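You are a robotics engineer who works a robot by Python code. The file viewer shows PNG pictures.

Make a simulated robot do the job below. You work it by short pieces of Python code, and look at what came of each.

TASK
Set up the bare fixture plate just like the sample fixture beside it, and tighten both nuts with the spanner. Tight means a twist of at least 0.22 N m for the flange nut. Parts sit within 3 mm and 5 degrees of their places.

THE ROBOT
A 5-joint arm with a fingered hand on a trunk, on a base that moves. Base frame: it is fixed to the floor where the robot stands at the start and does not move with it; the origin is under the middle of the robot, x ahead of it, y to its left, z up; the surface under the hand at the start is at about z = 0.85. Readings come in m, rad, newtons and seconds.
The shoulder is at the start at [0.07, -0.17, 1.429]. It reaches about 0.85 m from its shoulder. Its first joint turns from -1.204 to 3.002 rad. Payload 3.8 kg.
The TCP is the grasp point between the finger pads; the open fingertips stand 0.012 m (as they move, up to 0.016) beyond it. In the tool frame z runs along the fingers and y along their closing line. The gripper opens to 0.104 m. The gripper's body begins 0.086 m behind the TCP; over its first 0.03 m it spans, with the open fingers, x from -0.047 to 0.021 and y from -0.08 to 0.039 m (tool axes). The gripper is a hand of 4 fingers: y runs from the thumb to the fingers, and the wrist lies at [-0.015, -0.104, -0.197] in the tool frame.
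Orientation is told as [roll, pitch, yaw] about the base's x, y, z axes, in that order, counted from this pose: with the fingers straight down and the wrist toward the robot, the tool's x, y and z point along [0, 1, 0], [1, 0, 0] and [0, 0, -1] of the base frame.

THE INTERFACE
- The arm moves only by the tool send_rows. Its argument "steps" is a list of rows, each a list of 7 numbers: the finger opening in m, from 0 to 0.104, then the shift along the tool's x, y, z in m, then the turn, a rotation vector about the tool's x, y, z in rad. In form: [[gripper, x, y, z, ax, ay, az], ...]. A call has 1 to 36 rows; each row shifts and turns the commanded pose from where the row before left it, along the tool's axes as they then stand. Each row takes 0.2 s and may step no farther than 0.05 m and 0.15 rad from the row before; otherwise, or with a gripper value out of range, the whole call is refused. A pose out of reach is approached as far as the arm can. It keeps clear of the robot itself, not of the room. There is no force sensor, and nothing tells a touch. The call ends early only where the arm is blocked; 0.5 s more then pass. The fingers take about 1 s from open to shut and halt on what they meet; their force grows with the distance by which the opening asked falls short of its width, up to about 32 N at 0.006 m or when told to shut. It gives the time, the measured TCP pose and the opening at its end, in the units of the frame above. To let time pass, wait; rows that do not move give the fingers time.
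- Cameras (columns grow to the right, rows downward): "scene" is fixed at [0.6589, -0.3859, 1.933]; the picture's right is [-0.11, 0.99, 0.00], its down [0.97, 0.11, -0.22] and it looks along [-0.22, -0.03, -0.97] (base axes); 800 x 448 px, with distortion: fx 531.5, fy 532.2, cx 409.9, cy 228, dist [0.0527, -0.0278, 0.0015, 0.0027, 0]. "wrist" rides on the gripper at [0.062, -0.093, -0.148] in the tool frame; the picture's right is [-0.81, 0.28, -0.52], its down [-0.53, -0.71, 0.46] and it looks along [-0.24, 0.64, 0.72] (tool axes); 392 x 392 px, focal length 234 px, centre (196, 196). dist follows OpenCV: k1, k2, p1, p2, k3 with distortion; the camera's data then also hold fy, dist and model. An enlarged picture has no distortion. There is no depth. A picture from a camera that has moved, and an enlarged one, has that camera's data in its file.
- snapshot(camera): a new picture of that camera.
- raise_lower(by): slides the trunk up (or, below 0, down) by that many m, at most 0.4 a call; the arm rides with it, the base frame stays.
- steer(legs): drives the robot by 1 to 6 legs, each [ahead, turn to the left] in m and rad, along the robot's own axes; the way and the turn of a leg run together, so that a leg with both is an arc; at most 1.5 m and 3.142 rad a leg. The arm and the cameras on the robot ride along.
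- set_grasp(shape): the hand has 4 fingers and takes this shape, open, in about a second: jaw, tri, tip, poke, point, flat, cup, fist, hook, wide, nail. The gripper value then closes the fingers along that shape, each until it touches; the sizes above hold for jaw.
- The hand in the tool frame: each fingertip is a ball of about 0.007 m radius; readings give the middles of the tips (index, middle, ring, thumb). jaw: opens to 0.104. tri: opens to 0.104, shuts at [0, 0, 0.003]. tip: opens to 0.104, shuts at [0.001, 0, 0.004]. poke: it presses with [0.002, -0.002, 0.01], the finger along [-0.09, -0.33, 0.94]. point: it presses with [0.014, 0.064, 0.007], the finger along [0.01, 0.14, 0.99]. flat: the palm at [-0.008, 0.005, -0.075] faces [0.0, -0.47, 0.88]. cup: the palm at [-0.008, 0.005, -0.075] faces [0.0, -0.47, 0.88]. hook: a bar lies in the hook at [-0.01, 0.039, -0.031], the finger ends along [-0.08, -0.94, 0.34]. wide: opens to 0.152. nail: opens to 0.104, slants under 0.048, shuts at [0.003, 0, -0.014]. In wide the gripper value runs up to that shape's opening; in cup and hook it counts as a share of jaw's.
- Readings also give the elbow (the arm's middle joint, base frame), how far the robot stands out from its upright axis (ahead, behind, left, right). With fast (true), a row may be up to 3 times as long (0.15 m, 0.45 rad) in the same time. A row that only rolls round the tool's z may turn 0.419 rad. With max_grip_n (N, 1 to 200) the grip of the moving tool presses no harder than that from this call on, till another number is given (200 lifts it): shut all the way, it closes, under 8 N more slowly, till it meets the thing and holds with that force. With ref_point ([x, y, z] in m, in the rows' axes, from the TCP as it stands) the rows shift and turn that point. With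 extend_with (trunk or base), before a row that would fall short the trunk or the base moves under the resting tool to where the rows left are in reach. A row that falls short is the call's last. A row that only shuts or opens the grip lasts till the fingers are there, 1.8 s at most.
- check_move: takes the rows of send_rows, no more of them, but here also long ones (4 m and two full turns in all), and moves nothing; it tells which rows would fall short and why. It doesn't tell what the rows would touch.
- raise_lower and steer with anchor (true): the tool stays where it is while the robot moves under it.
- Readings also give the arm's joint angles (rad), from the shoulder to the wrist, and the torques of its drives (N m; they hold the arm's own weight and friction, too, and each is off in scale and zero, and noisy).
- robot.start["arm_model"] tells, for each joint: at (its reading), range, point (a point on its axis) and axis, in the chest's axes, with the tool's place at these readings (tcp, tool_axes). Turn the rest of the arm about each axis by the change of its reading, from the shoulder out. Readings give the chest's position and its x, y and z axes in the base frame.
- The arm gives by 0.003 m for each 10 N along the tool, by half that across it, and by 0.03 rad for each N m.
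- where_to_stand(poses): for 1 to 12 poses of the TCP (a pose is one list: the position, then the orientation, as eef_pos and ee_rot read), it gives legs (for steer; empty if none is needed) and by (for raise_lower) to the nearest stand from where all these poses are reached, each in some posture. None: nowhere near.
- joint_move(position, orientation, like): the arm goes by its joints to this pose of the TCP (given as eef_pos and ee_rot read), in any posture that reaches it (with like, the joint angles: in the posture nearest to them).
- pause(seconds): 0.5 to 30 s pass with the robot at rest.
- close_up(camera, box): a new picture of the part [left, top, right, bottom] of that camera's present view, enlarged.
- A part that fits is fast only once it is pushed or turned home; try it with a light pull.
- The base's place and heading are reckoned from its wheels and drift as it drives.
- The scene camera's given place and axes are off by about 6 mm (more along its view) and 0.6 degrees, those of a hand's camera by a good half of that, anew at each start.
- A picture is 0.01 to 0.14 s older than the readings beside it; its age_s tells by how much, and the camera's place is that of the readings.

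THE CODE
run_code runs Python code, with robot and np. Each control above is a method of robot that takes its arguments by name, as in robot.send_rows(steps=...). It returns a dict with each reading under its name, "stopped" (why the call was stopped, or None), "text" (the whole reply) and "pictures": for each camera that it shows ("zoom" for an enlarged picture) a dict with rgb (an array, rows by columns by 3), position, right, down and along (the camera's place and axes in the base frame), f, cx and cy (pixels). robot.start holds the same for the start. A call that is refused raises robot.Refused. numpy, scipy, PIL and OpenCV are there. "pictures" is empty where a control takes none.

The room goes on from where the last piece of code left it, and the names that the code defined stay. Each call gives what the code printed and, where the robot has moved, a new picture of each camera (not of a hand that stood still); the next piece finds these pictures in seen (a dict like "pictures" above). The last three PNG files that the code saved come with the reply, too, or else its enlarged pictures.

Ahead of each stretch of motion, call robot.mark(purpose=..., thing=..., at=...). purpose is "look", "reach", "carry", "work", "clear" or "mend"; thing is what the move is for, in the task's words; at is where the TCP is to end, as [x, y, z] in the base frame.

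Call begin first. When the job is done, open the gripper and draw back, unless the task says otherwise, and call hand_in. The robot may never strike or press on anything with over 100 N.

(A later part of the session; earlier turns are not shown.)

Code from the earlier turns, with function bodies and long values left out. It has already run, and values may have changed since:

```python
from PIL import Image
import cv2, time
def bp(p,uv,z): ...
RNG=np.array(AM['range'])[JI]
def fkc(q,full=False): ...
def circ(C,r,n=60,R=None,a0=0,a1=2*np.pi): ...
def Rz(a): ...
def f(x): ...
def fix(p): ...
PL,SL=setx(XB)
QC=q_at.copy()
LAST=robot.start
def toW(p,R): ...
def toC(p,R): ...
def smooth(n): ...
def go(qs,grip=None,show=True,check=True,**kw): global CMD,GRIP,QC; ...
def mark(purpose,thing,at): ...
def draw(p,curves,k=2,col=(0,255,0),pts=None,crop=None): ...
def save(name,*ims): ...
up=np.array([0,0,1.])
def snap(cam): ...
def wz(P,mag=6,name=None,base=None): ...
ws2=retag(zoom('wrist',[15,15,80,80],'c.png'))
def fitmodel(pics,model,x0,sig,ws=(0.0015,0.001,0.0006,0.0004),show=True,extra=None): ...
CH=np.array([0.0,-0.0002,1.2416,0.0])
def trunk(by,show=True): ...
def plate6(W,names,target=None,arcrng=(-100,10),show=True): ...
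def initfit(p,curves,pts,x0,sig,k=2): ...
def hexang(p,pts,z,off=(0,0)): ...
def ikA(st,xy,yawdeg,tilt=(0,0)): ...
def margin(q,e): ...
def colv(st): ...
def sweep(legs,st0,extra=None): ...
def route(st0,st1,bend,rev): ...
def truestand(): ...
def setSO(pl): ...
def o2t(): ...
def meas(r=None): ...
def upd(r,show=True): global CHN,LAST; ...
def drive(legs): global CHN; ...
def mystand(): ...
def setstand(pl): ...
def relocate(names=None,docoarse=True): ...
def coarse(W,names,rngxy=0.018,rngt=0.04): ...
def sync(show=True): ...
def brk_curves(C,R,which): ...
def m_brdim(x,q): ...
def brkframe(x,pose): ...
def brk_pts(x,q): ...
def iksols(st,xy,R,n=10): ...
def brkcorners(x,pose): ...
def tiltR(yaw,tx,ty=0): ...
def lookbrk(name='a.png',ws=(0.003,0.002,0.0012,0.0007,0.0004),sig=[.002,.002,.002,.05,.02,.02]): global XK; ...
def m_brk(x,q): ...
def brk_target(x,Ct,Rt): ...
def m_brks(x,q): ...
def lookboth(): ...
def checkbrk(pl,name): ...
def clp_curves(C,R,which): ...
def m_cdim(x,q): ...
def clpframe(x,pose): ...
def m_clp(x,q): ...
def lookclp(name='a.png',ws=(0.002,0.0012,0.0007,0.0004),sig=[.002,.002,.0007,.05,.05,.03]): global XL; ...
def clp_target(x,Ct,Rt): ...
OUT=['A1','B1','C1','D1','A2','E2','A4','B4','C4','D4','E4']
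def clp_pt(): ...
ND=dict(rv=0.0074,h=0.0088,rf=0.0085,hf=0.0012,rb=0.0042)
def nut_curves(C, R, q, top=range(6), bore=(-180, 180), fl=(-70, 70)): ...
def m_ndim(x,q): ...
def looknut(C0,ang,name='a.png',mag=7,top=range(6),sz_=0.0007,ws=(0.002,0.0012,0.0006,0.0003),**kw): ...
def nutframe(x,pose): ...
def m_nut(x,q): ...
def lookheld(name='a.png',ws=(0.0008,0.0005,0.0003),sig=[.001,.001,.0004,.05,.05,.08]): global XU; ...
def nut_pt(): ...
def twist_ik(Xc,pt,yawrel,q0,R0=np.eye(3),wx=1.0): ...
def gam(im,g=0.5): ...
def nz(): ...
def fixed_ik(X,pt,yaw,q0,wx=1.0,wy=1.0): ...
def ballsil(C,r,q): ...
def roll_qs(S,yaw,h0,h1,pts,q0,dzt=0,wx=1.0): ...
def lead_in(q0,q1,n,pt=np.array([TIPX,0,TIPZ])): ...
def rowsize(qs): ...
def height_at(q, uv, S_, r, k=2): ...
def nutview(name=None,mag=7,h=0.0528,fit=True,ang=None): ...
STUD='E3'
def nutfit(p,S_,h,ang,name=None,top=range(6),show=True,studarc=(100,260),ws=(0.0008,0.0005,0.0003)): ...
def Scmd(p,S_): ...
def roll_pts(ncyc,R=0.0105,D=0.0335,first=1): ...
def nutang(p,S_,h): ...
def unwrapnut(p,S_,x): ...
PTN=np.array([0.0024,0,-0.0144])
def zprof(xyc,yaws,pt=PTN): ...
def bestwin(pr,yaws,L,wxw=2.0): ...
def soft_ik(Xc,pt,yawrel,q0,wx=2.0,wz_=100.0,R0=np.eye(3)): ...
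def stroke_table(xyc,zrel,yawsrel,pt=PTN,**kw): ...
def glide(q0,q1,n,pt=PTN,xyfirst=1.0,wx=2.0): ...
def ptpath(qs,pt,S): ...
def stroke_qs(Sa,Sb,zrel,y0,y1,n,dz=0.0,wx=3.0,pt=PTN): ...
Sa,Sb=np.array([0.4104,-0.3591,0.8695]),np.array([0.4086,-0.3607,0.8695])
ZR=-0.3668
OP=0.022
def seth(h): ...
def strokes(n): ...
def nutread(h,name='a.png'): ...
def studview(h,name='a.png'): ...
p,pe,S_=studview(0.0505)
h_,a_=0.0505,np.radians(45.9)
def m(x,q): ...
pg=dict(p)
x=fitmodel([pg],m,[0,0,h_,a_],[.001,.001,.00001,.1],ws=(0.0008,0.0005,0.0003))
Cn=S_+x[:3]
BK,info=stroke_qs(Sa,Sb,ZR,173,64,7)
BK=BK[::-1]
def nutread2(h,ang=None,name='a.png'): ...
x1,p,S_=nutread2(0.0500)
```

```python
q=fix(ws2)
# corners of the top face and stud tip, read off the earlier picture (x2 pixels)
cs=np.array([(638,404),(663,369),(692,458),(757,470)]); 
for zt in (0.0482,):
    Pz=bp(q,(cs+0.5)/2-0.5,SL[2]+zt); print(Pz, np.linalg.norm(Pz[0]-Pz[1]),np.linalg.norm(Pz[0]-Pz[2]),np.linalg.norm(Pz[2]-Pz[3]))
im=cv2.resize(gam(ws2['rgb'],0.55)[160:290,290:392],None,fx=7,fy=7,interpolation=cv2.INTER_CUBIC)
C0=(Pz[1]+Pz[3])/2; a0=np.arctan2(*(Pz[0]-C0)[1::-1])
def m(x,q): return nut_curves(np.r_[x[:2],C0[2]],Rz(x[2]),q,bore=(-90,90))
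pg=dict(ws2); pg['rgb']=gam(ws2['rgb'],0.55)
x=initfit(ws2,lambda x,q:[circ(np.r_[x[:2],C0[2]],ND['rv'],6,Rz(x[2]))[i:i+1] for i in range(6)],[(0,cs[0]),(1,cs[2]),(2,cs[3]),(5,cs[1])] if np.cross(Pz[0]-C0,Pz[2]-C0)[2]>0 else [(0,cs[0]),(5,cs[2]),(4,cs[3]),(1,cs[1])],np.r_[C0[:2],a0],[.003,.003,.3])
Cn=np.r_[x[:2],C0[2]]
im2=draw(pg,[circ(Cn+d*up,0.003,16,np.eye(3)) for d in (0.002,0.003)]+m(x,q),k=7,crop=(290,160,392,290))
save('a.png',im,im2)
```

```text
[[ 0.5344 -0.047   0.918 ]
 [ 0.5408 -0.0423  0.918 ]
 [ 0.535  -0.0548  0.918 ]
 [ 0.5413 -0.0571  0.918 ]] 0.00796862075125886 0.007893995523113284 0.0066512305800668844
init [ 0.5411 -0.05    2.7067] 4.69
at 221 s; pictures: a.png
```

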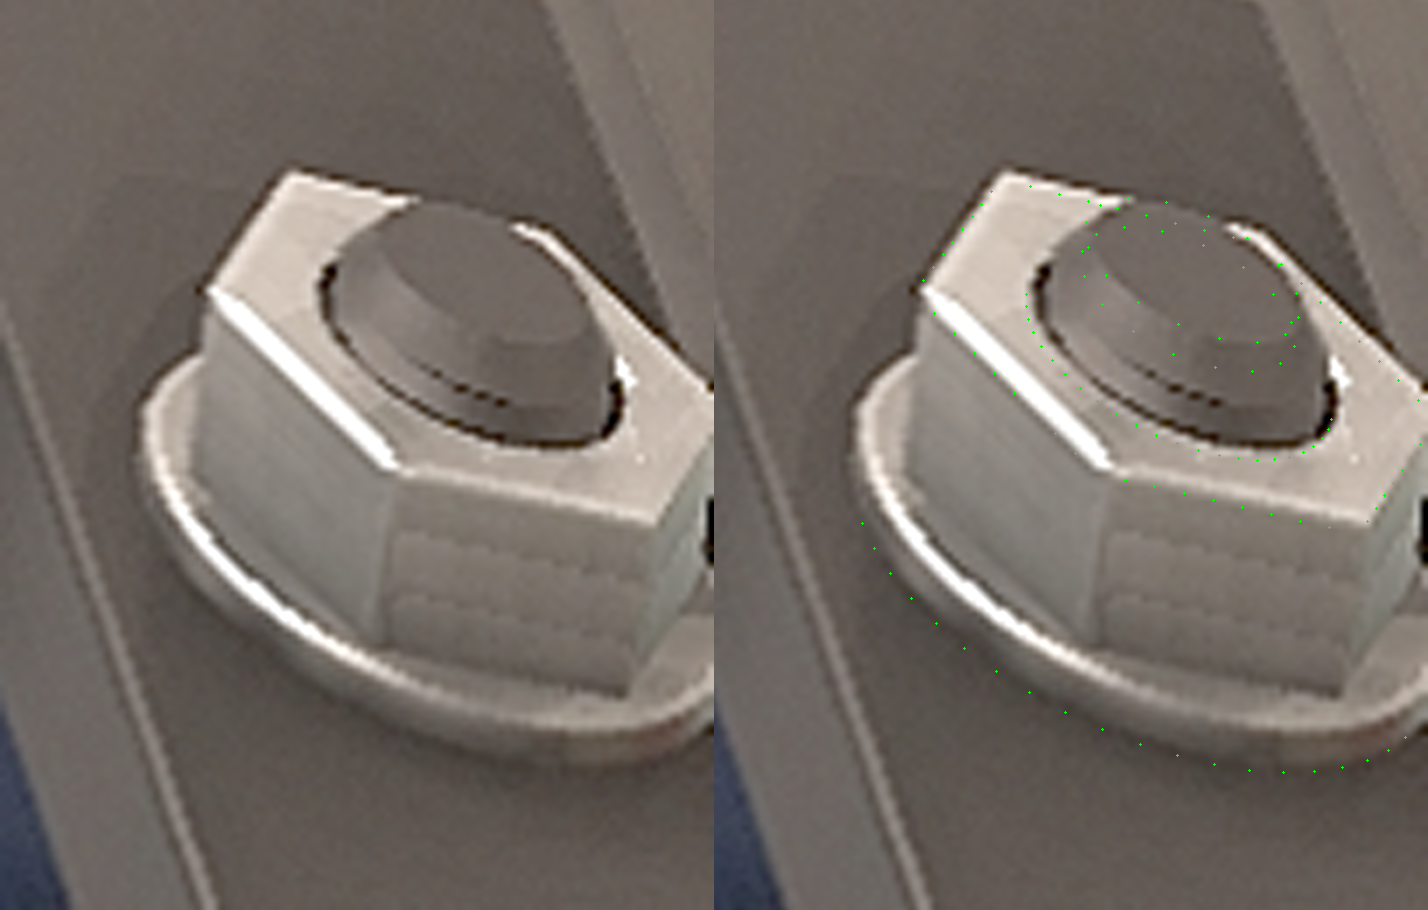

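```python
seth(0.0483); strokes(2)
x1,p,S_=nutread2(0.0495)
```

```text
t 221.5 stop None pos [ 0.4125 -0.3567  0.9055] rpy [ -3.55   3.9  172.81] open 0.0218 err mm [ 0.7 -0.6  1.2] deg [ 0.2   0.09 -0.07] tq [11.87  4.25 -0.99  0.52  0.1 ]
t 232.5 stop None pos [ 0.4124 -0.3568  0.9041] rpy [ -3.67   3.84 172.93] open 0.0226 err mm [ 0.7 -0.8 -0.2] deg [0.32 0.13 0.06] tq [12.49  3.76 -0.79  0.47  0.12]
by plate: top 49.58 side [0.02 0.02] angle 15.9
at 233 s; pictures: scene, wrist, a.png
```

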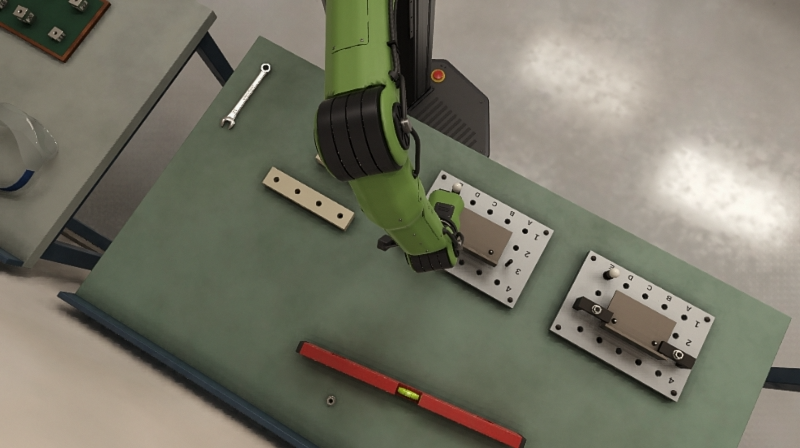

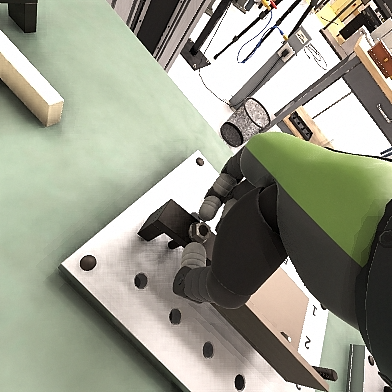

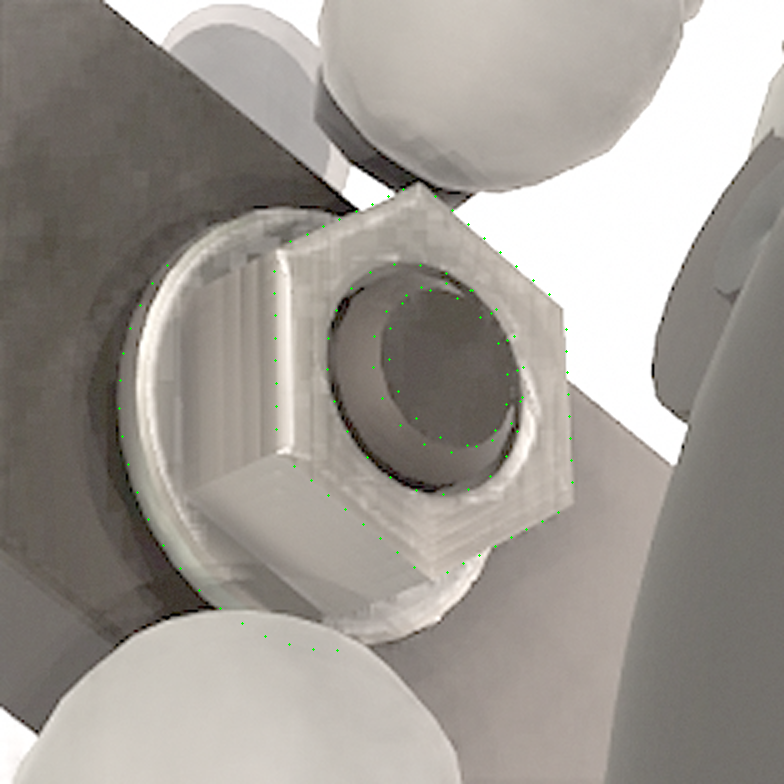

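```python
def clampfit(stud,base_ang,a0=0.0,which=('s+','s-','heel','hb','v+','v-','f-','f+','b-'),name='a.png',mag=3.2,W=None,ws=(0.003,0.002,0.001,0.0005),cen=-0.012):
    W=W or snap('wrist'); F_,Rp=plate6(W,OUT,show=False); S_=F_(stud); R0=Rp@Rz(base_ang)
    p2=wz(S_+0.03*up+R0@[cen,0,0],mag,base=W); pg=dict(p2); pg['rgb']=gam(p2['rgb'],0.6)
    m=lambda x,q:clp_curves(S_+R0@np.r_[x[:2],0.040+x[3]],R0@Rz(x[2]),which)
    x=fitmodel([pg],m,[0,0,a0,0],[.001,.001,.1,.0003],ws=ws,show=False)
    print('clamp offset mm',(x[[0,1,3]]*1e3).round(2),'turn deg %.2f'%np.degrees(x[2])); save(name,draw(pg,m(x,fix(p2)),k=3)); return x
xc=clampfit('E3',np.pi/2,np.radians(6),which=('s+','s-','heel','hb','v+','v-','f-','b-'))
```

```text
clamp offset mm [ 0.1   0.03 -0.23] turn deg 10.43
at 233 s; pictures: a.png
```

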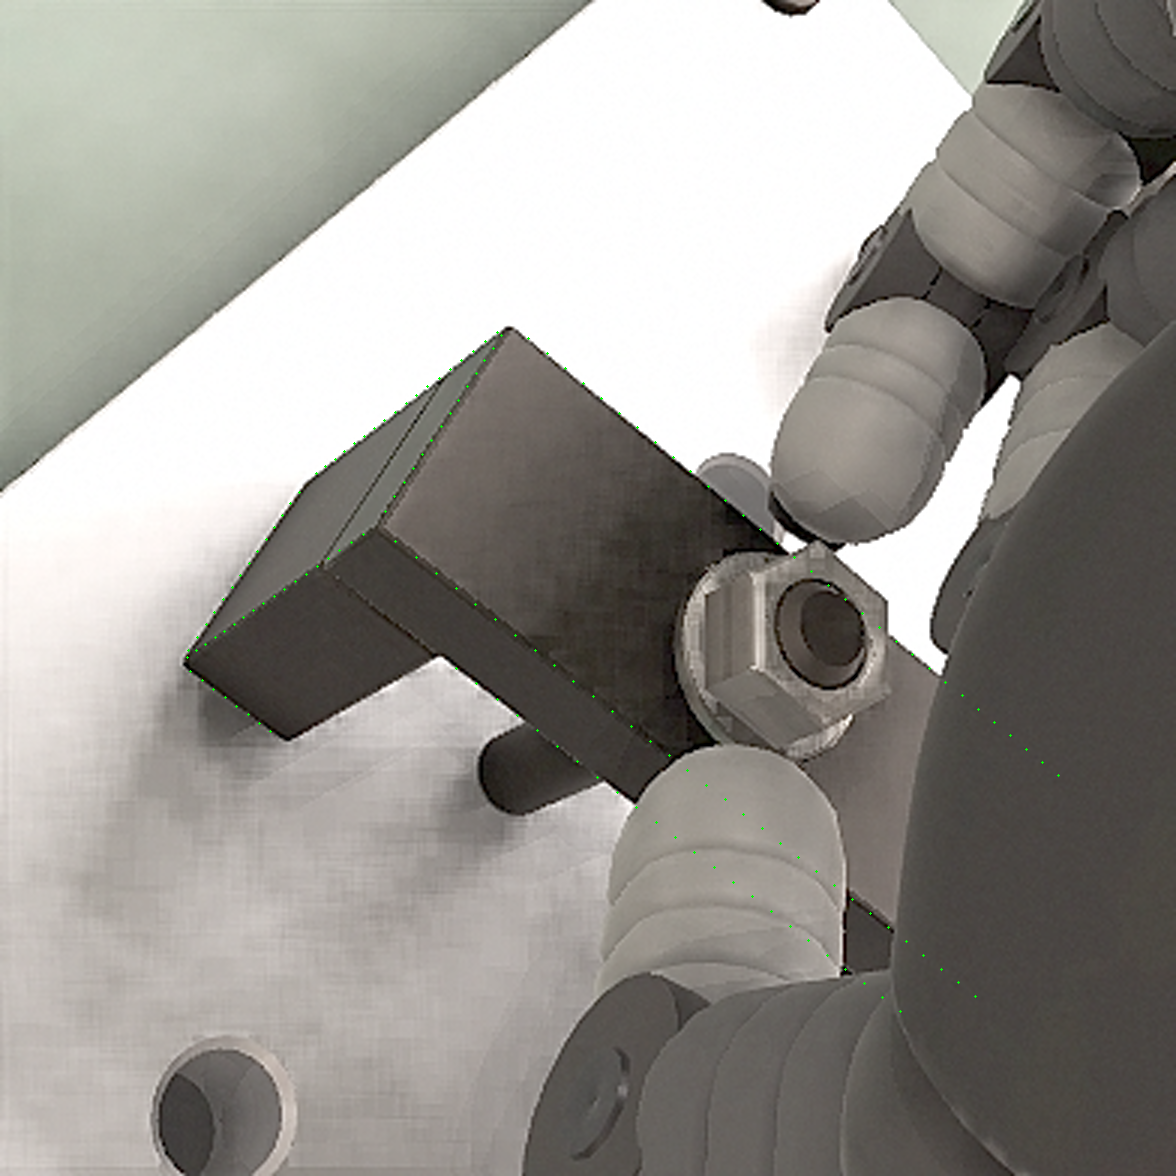

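```python
RP=Rz(PL[3])
def qat(S,v,yaw,pt=PTN,q0=None,wx=1.0,dzt=0.0,wz_=300.0):
    Xc=toC(S+RP@np.array(v,float)-dzt*up,np.eye(3))[0]
    q,w,d=soft_ik(Xc,pt,yaw-np.degrees(CH[3]),QC if q0 is None else q0,wx=wx,wz_=wz_); return q,w,d
Sa=np.array([0.4106,-0.3592,0.8699])
ZR2=-0.345; by=Sa[2]+0.0478-ZR2-CH[2]; print(by)
q1,w_,d_=qat(Sa,[0.005,-0.026,0.0385],157,dzt=by); print(w_,d_)
qs=glide(QC,q1,5); ptpath(qs,PTN,Sa)
mark('mend','first clamp',toW(*fkc(q1))[0]+by*up)
go(qs,grip=[0.029]*len(qs))
trunk(by)
W=snap('wrist'); xc=clampfit('E3',np.pi/2,np.radians(10),which=('s+','s-','heel','hb','v+','v-','f-','b-'),W=W,cen=-0.025)
F_,Rp=plate6(W,OUT); print(Scmd(W,F_('E3')))
```

```text
-0.02230000000000021
[-3.271   0.5873  0.0006] [ 0.001   0.0004 -0.0025]
   [-0.9 -3.1 50.1] [ -3.    3.2 171. ]
   [-2.2 -9.3 53.1] [ -2.2   1.5 167.2]
   [ -3.7 -16.5  56.4] [ -1.1  -0.5 162.8]
   [ -5.  -22.7  59.3] [ -0.   -2.3 159. ]
   [ -5.7 -25.9  60.8] [  0.6  -3.3 157. ]
t 234.0 stop None pos [ 0.4063 -0.3808  0.9162] rpy [  0.4   -3.38 157.06] open 0.0294 err mm [ 1.3  1.8 -0.1] deg [0.21 0.03 0.06] tq [10.36  5.56 -1.2   0.59  0.02]
t 234.9 stop None pos [ 0.4048 -0.3828  0.8946] rpy [  0.34  -3.32 157.11] open 0.0294 err mm [-0.3 -0.1  0.6] deg [ 0.24 -0.05  0.12] tq [10.16  4.68 -1.04  0.51  0.04]
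clamp offset mm [ 0.19 -0.34 -0.2 ] turn deg 9.49
plate6 mm/mrad [ 1.73  2.19 -0.2   0.08 -0.01  2.5 ] ['A4', 'B4', 'C4', 'D4'] rms 0.12
[ 0.41   -0.3588  0.8693]
at 235 s; pictures: scene, wrist, a.png
```

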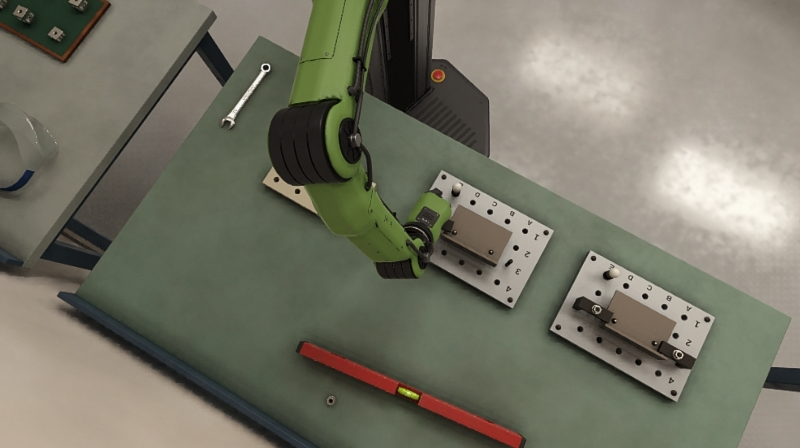

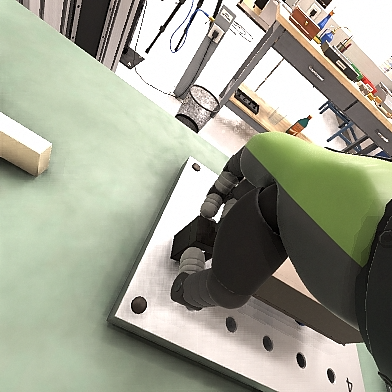

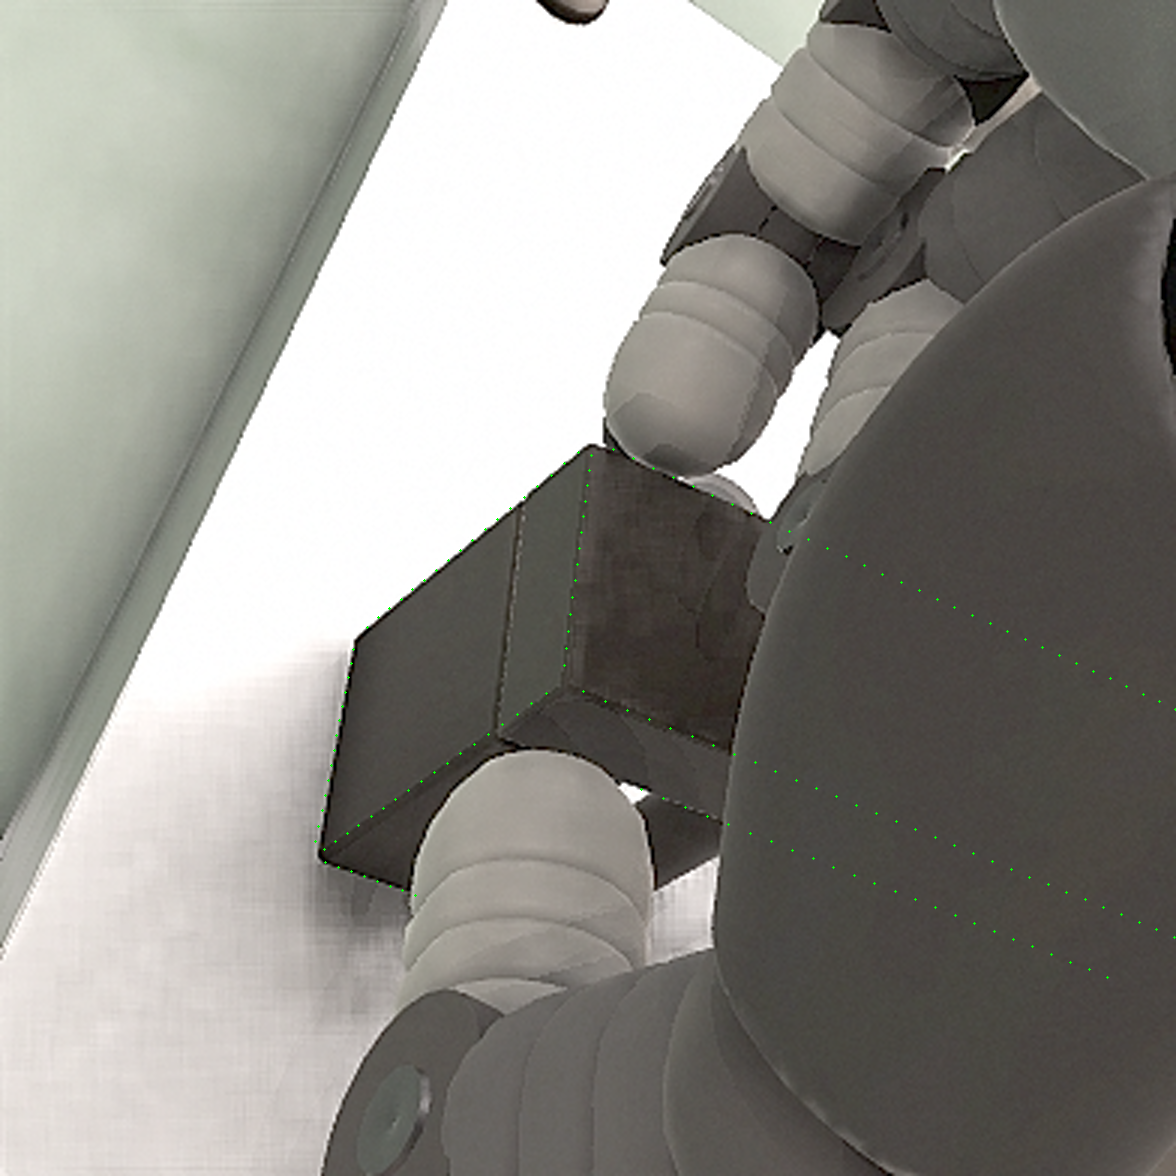

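```python
Sh=Scmd(W,F_('E3'))
q1,w_,d_=qat(Sh,[-0.005,-0.026,0.0390],157); print(w_,d_)
go(glide(QC,q1,4))
W=snap('wrist'); xc=clampfit('E3',np.pi/2,np.radians(2),which=('s+','s-','heel','hb','v+','v-','f-','b-'),W=W,cen=-0.025)
```

```text
[-2.7671  0.5441  0.0004] [ 0.0009  0.0004 -0.0022]
t 236.2 stop None pos [ 0.3967 -0.3783  0.8945] rpy [  0.46  -2.75 157.23] open 0.0294 err mm [1.3 0.1 0.6] deg [ 0.07 -0.05  0.24] tq [10.18  4.85 -0.58  0.67  0.08]
clamp offset mm [-0.61 -0.09 -0.25] turn deg 0.21
at 236 s; pictures: scene, wrist, a.png
```

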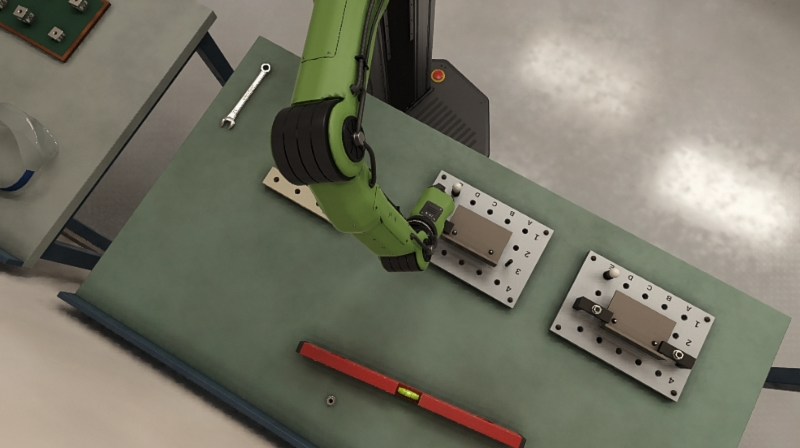

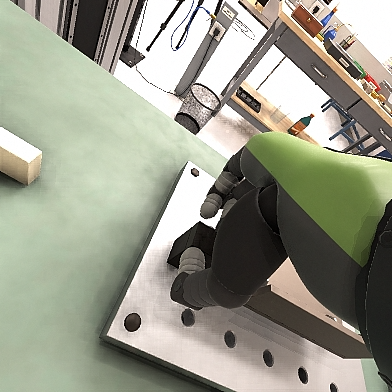

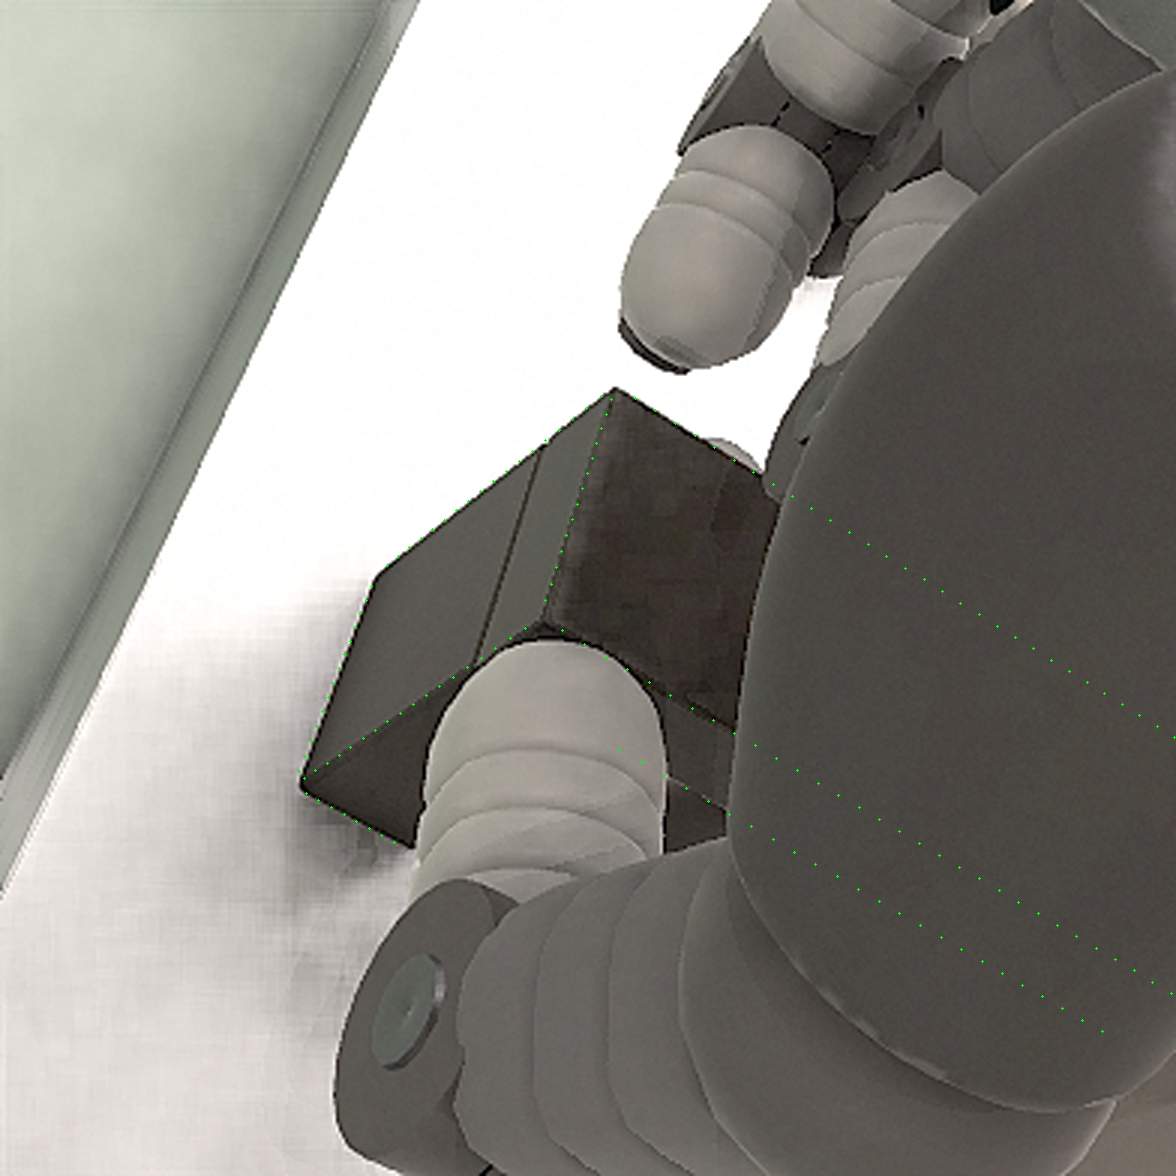

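```python
def stroke_qs(Sa,Sb,zrel,y0,y1,n,dz=0.0,wx=3.0,pt=PTN,hop=0.0):
    H=np.degrees(CH[3]); ss=np.r_[0,smooth(n)]; a,b=[toC(S,np.eye(3))[0][:2] for S in(Sa,Sb)]
    fine=np.linspace(y1,y0,int(abs(y0-y1)/4)+1)-H; pr=zprof((a+b)/2,list(fine)); qs=[];info=[]
    for i,s_ in enumerate(ss):
        y=y0+(y1-y0)*s_-H; q0=pr[int(np.abs(fine-y).argmin())][0]
        q,w,d=soft_ik(np.r_[a+(b-a)*s_,zrel+dz*s_+(hop if 0<i<n else 0)],pt,y,np.clip(q0,RNG[:,0]+0.03,RNG[:,1]-0.03),wx=wx,wz_=200); qs.append(q); info.append(np.r_[y+H,w[:2],d[2]])
    return qs,np.array(info)
Sa,Sb=np.array([0.4104,-0.3591,0.8697]),np.array([0.4097,-0.3596,0.8697])
ZR=Sa[2]+0.0485-CH[2]; print(ZR)
TW,info=stroke_qs(Sa,Sb,ZR,171,120,5,wx=2); print(info.round(1).T)
BK,info=stroke_qs(Sa,Sb,ZR,171,120,4,wx=2,hop=0.0015); BK=BK[::-1]
qm,_,_=qat(Sa,[0,-0.022,0.049],159)
qs=glide(QC,qat(Sa,[0,-0.026,0.041],157)[0],1)+[qm]+glide(qm,TW[0],4); ptpath(qs,PTN,Sa); print(rowsize(qs))
mark('work','first flange nut',toW(*fkc(TW[0]))[0])
go(qs,grip=[0.029,0.029,0.029,0.029,OP,OP])
strokes(3)
x1,p,S_=nutread2(0.0490)
xc=clampfit('E3',np.pi/2,0,which=('s+','s-','heel','hb','v+','v-','f-','b-'),name='b.png')
```

```text
-0.3444999999999999
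[[171.  164.7 152.6 138.4 126.3 120. ]
 [ -0.3   1.    2.    1.   -0.3  -0.8]
 [ -0.1  -0.1  -1.7  -1.8   0.8   3. ]
 [ -0.    0.    0.    0.   -0.   -0. ]]
   [-10.3 -23.9  41. ] [  0.7  -3.6 157. ]
   [ -8.7 -20.2  49. ] [  0.8  -4.3 159. ]
   [ -7.2 -16.7  48.9] [  0.5  -3.5 161.1]
   [ -4.4 -10.1  48.8] [  0.2  -2.  165. ]
   [-1.5 -3.5 48.6] [  0.   -0.8 168.9]
   [ 0.   0.  48.5] [ -0.1  -0.3 171. ]
(np.float64(0.0089), np.float64(0.073))
t 238.0 stop None pos [ 0.411  -0.3577  0.9043] rpy [ -0.17  -0.52 170.92] open 0.0222 err mm [ 0.3 -1.   0.5] deg [ 0.12  0.21 -0.08] tq [12.15  4.03 -1.32  0.52  0.09]
t 248.3 stop None pos [ 0.412  -0.3565  0.9043] rpy [ -0.17  -0.46 171.27] open 0.0217 err mm [1.3 0.2 0.5] deg [0.11 0.16 0.26] tq [12.38  3.87 -1.25  0.53  0.11]
by plate: top 49.45 side [0.02 0.02] angle 35.3
clamp offset mm [-0.21  0.69 -0.1 ] turn deg 0.37
at 248 s; pictures: scene, wrist, a.png, b.png
```

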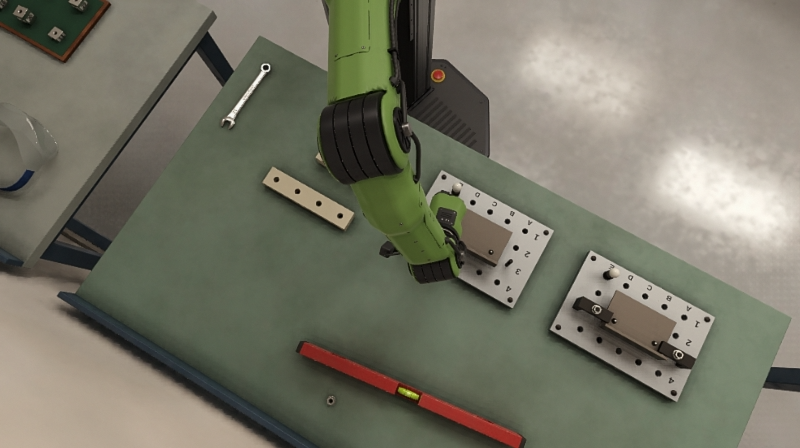

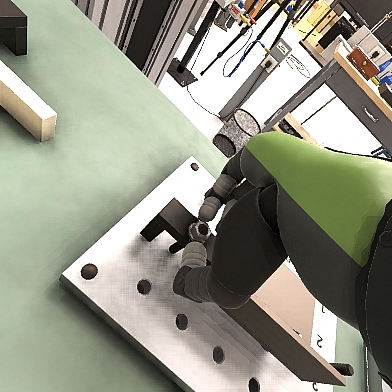

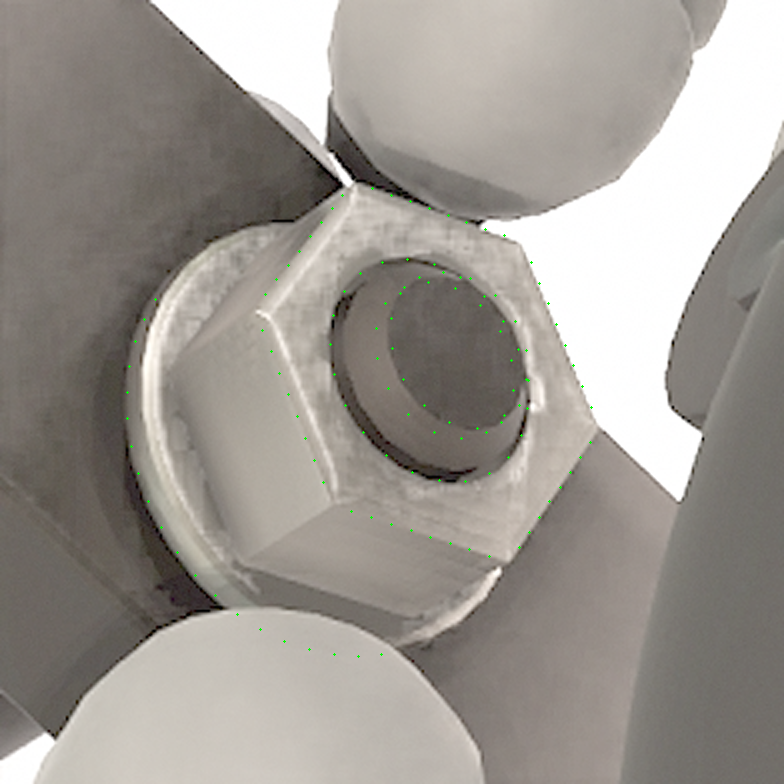

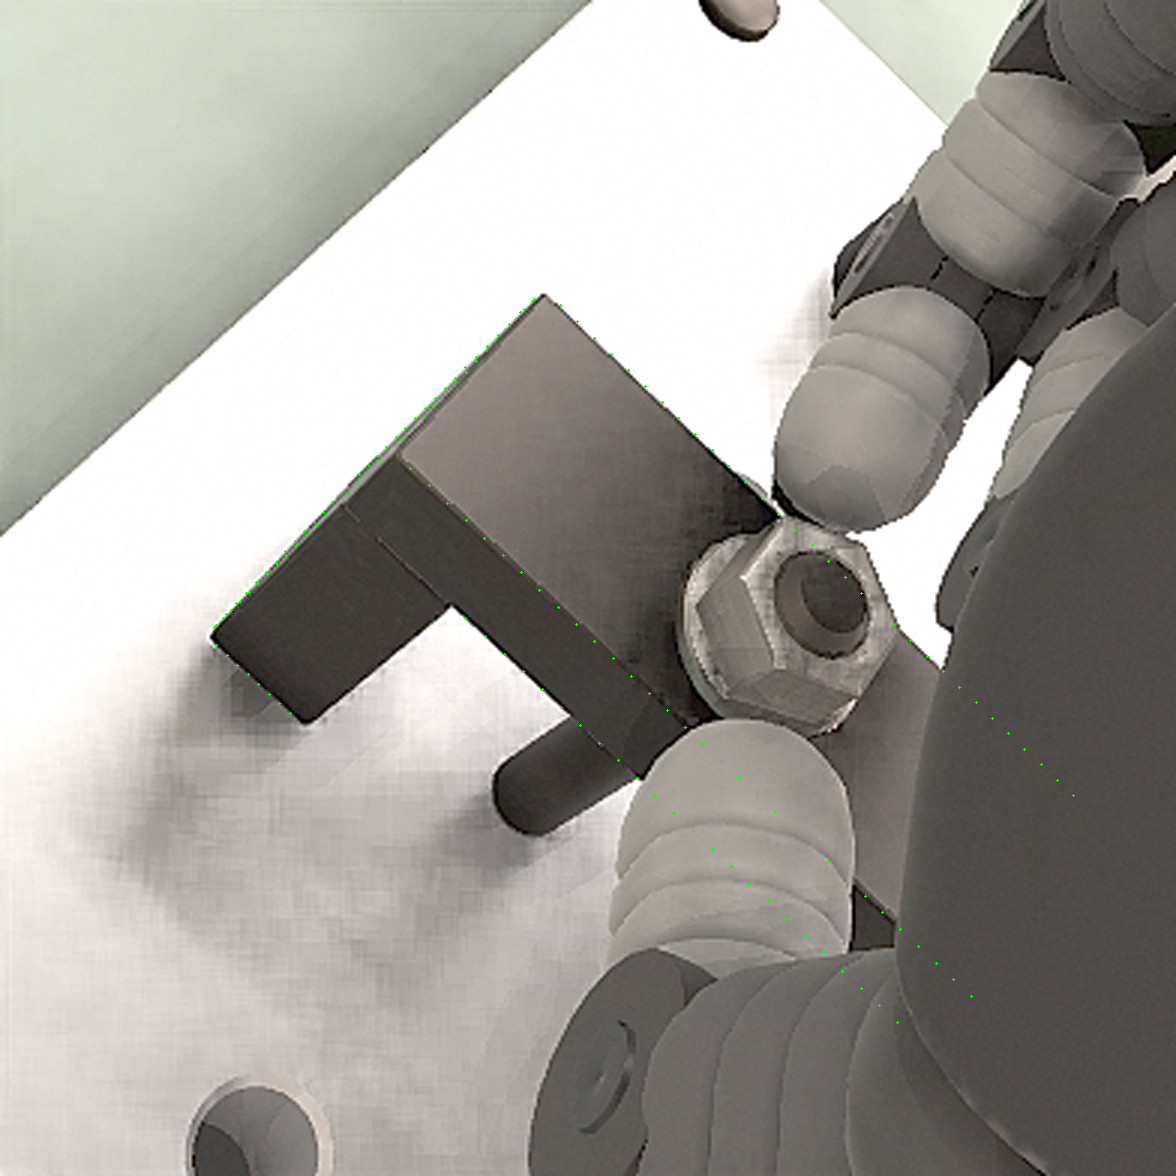

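```python
strokes(3)
def proud(x,p,S_,ds=(0.002,0.003),name='a.png'):
    Cn=S_+x[:3]; pe=dict(p); pe['rgb']=gam(p['rgb'],0.45); save(name,draw(pe,[circ(Cn+d*up,0.003,16,np.eye(3)) for d in ds],k=3,crop=(80,80,320,320)))
x1,p,S_=nutread2(0.0488); proud(x1,p,S_)
xc=clampfit('E3',np.pi/2,0,which=('s+','s-','heel','hb','v+','v-','f-','b-'),name='b.png')
```

```text
t 258.9 stop None pos [ 0.412  -0.3564  0.9047] rpy [ -0.17  -0.4  171.15] open 0.0221 err mm [1.3 0.3 0.9] deg [0.11 0.1  0.15] tq [12.67  3.81 -1.15  0.53  0.1 ]
by plate: top 49.08 side [0.03 0.03] angle 11.0
clamp offset mm [-0.19  0.68 -0.05] turn deg 0.36
at 259 s; pictures: scene, wrist, a.png, b.png
```

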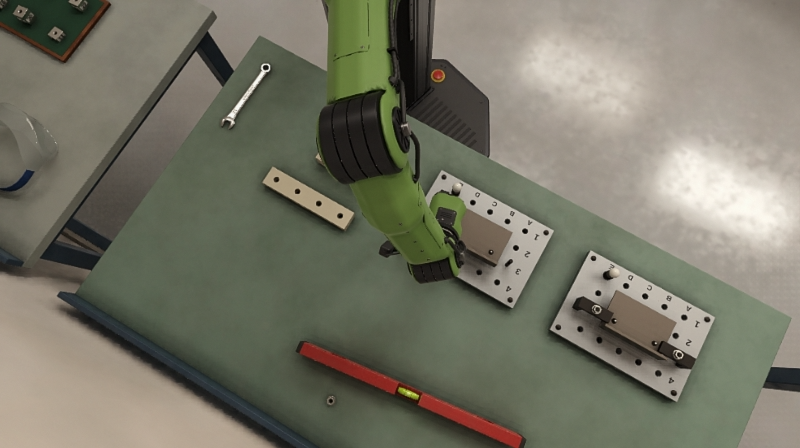

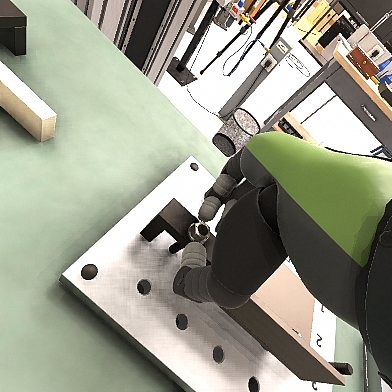

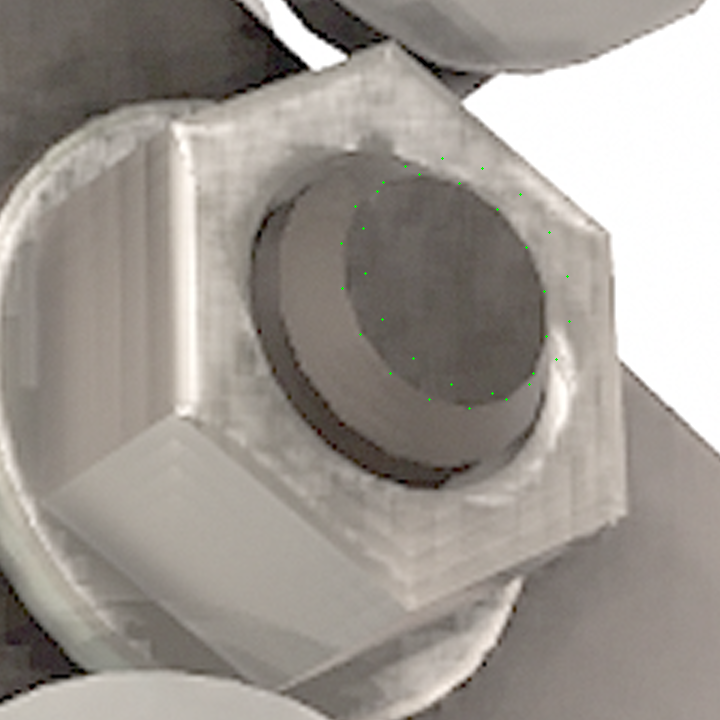

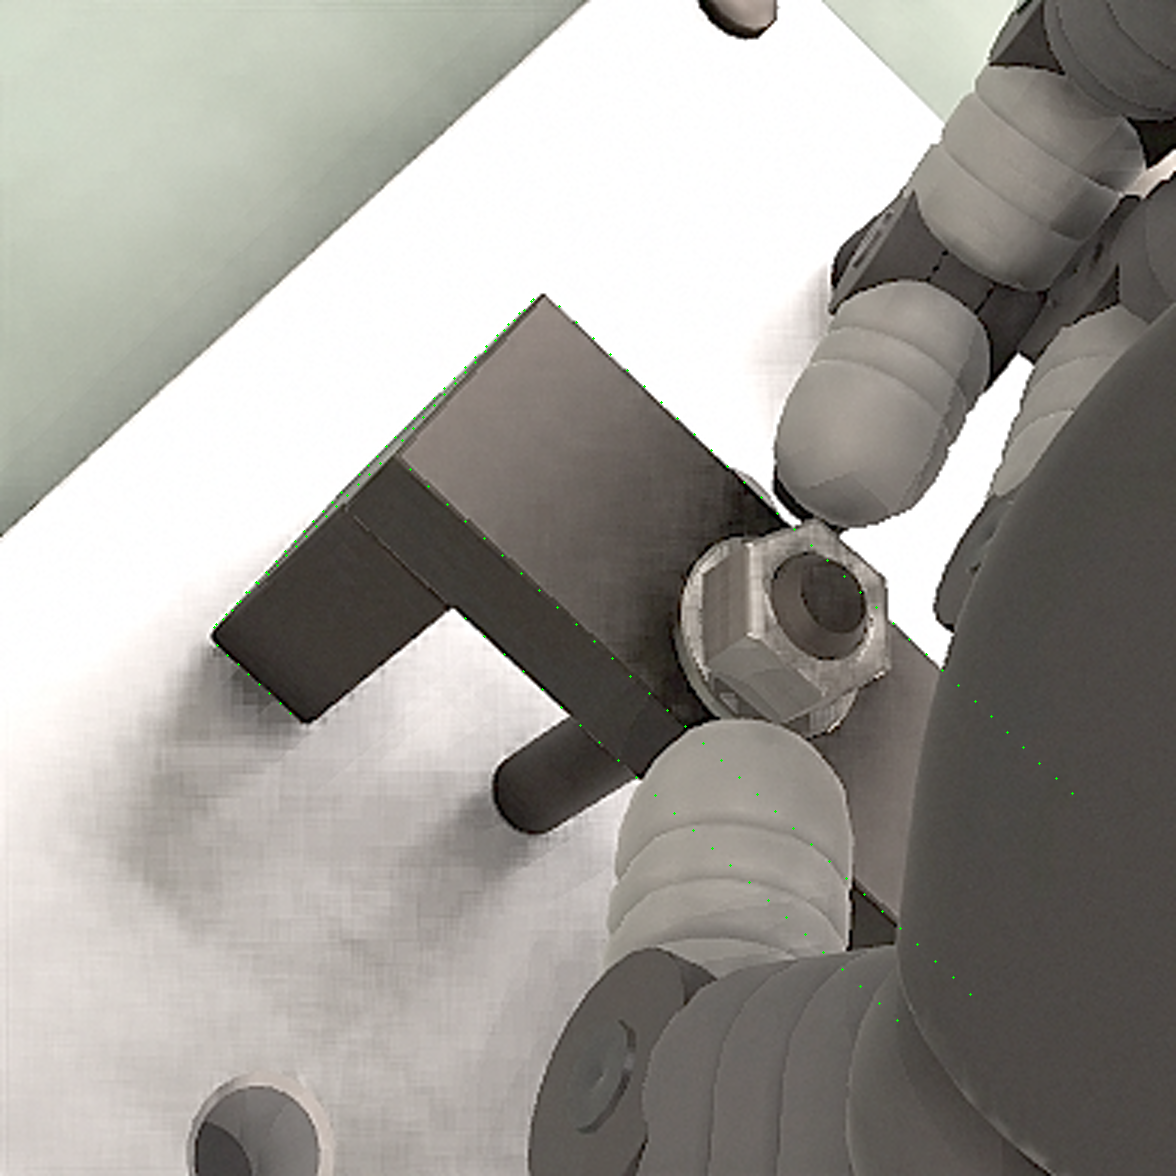

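```python
seth(0.0473)
go(TW,grip=[0]*len(TW),fast=True); print(LAST['fingertips'])
x1,p,S_=nutread2(0.0488,name='b.png'); proud(x1,p,S_); print(Scmd(p,S_))
P,Rr=p['pose']; print('ball centres above plate',[((P+Rr@np.array(LAST['fingertips'][i]))[2]-S_[2]).round(4) for i in (0,3)])
```

```text
t 259.4 stop None pos [ 0.4119 -0.3573  0.9032] rpy [ -0.17  -0.23 170.86] open 0.0221 err mm [ 1.2 -0.6  0.6] deg [ 0.08 -0.07 -0.14] tq [11.95  4.36 -1.2   0.56  0.06]
t 261.6 stop None pos [ 0.4116 -0.3576  0.9048] rpy [  3.09  -0.92 119.87] open 0.0116 err mm [0.6 1.  2.3] deg [-0.01  0.16 -0.11] tq [ 8.45  6.46 -1.39 -0.12  0.03]
[[0.0028, 0.0131, -0.0129], [-0.0079, -0.0025, -0.0583], [-0.0246, -0.0043, -0.0648], [0.0027, -0.0135, -0.016]]
by plate: top 48.99 side [0.26 0.01] angle 25.9
[ 0.4096 -0.3603  0.8686]
ball centres above plate [np.float64(0.0471), np.float64(0.0498)]
at 262 s; pictures: scene, wrist, b.png, a.png
```

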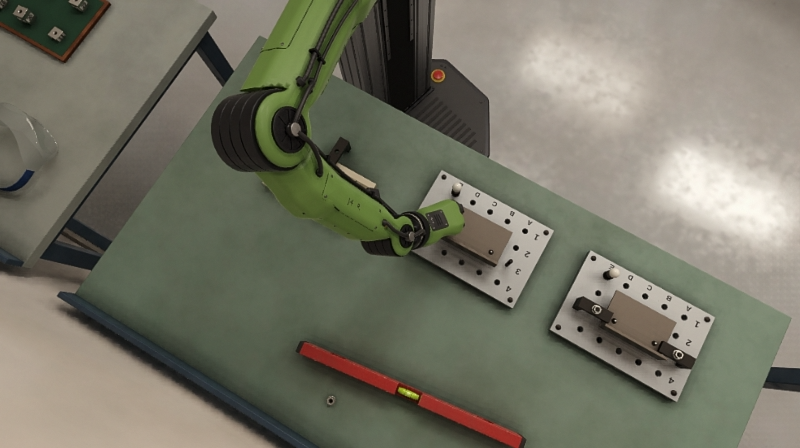

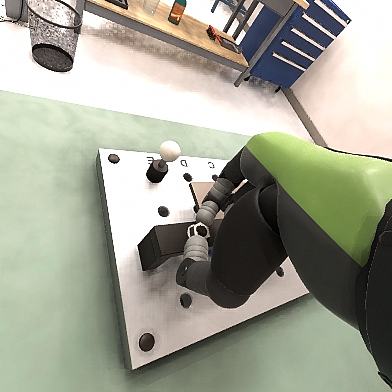

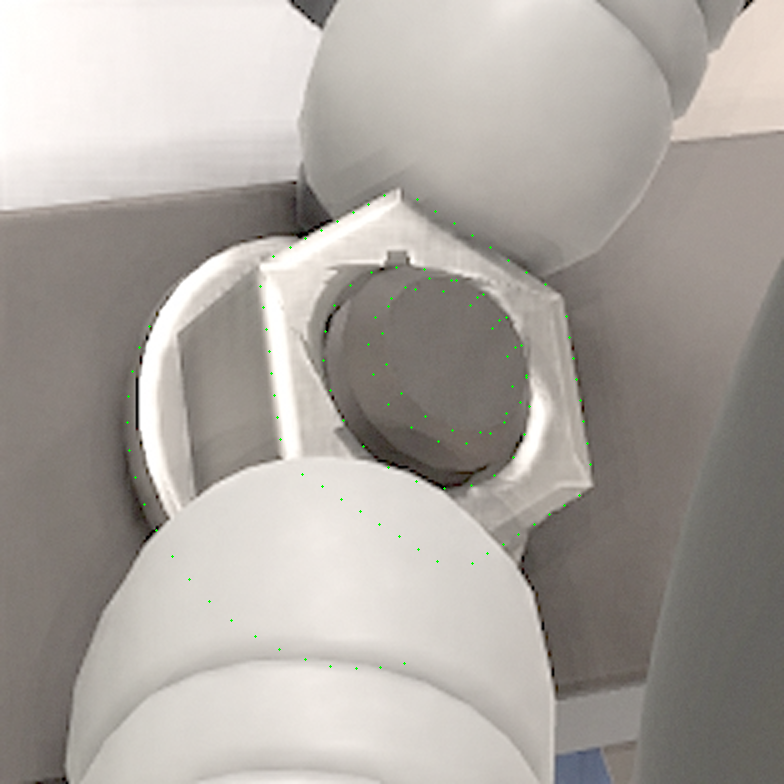

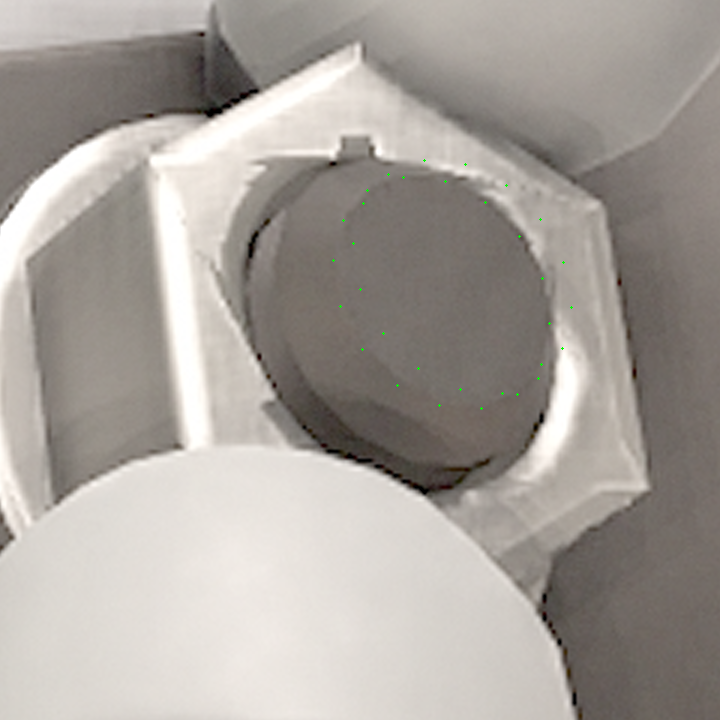

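```python
go([QC]+BK[1:],grip=[OP]*len(BK),fast=True)
x0,p0,S0_=nutread2(0.0488,name='c.png')
strokes(2)
x1,p,S_=nutread2(0.0486,name='b.png'); proud(x1,p,S_)
xc=clampfit('E3',np.pi/2,0,which=('s+','s-','heel','hb','v+','v-','f-','b-'),name='b.png')
Image.fromarray(np.vstack([unwrapnut(p0,S0_,x0),unwrapnut(p,S_,x1)])).save('c.png')
```

```text
t 263.9 stop None pos [ 0.4101 -0.3568  0.9029] rpy [ -0.4   -0.23 171.21] open 0.022 err mm [-0.6 -0.1  0.3] deg [ 0.31 -0.11  0.21] tq [12.58  4.55 -1.1   0.54  0.12]
by plate: top 48.91 side [0.01 0.01] angle 25.8
t 275.4 stop None pos [ 0.4116 -0.3559  0.903 ] rpy [ -0.11  -0.29 171.04] open 0.0217 err mm [0.9 0.8 0.4] deg [ 0.03 -0.    0.04] tq [12.51  3.74 -1.19  0.55  0.11]
by plate: top 48.54 side [-0.01 -0.02] angle 31.9
clamp offset mm [-0.65 -0.28 -0.19] turn deg -3.17
at 275 s; pictures: scene, wrist, a.png, b.png, c.png
```

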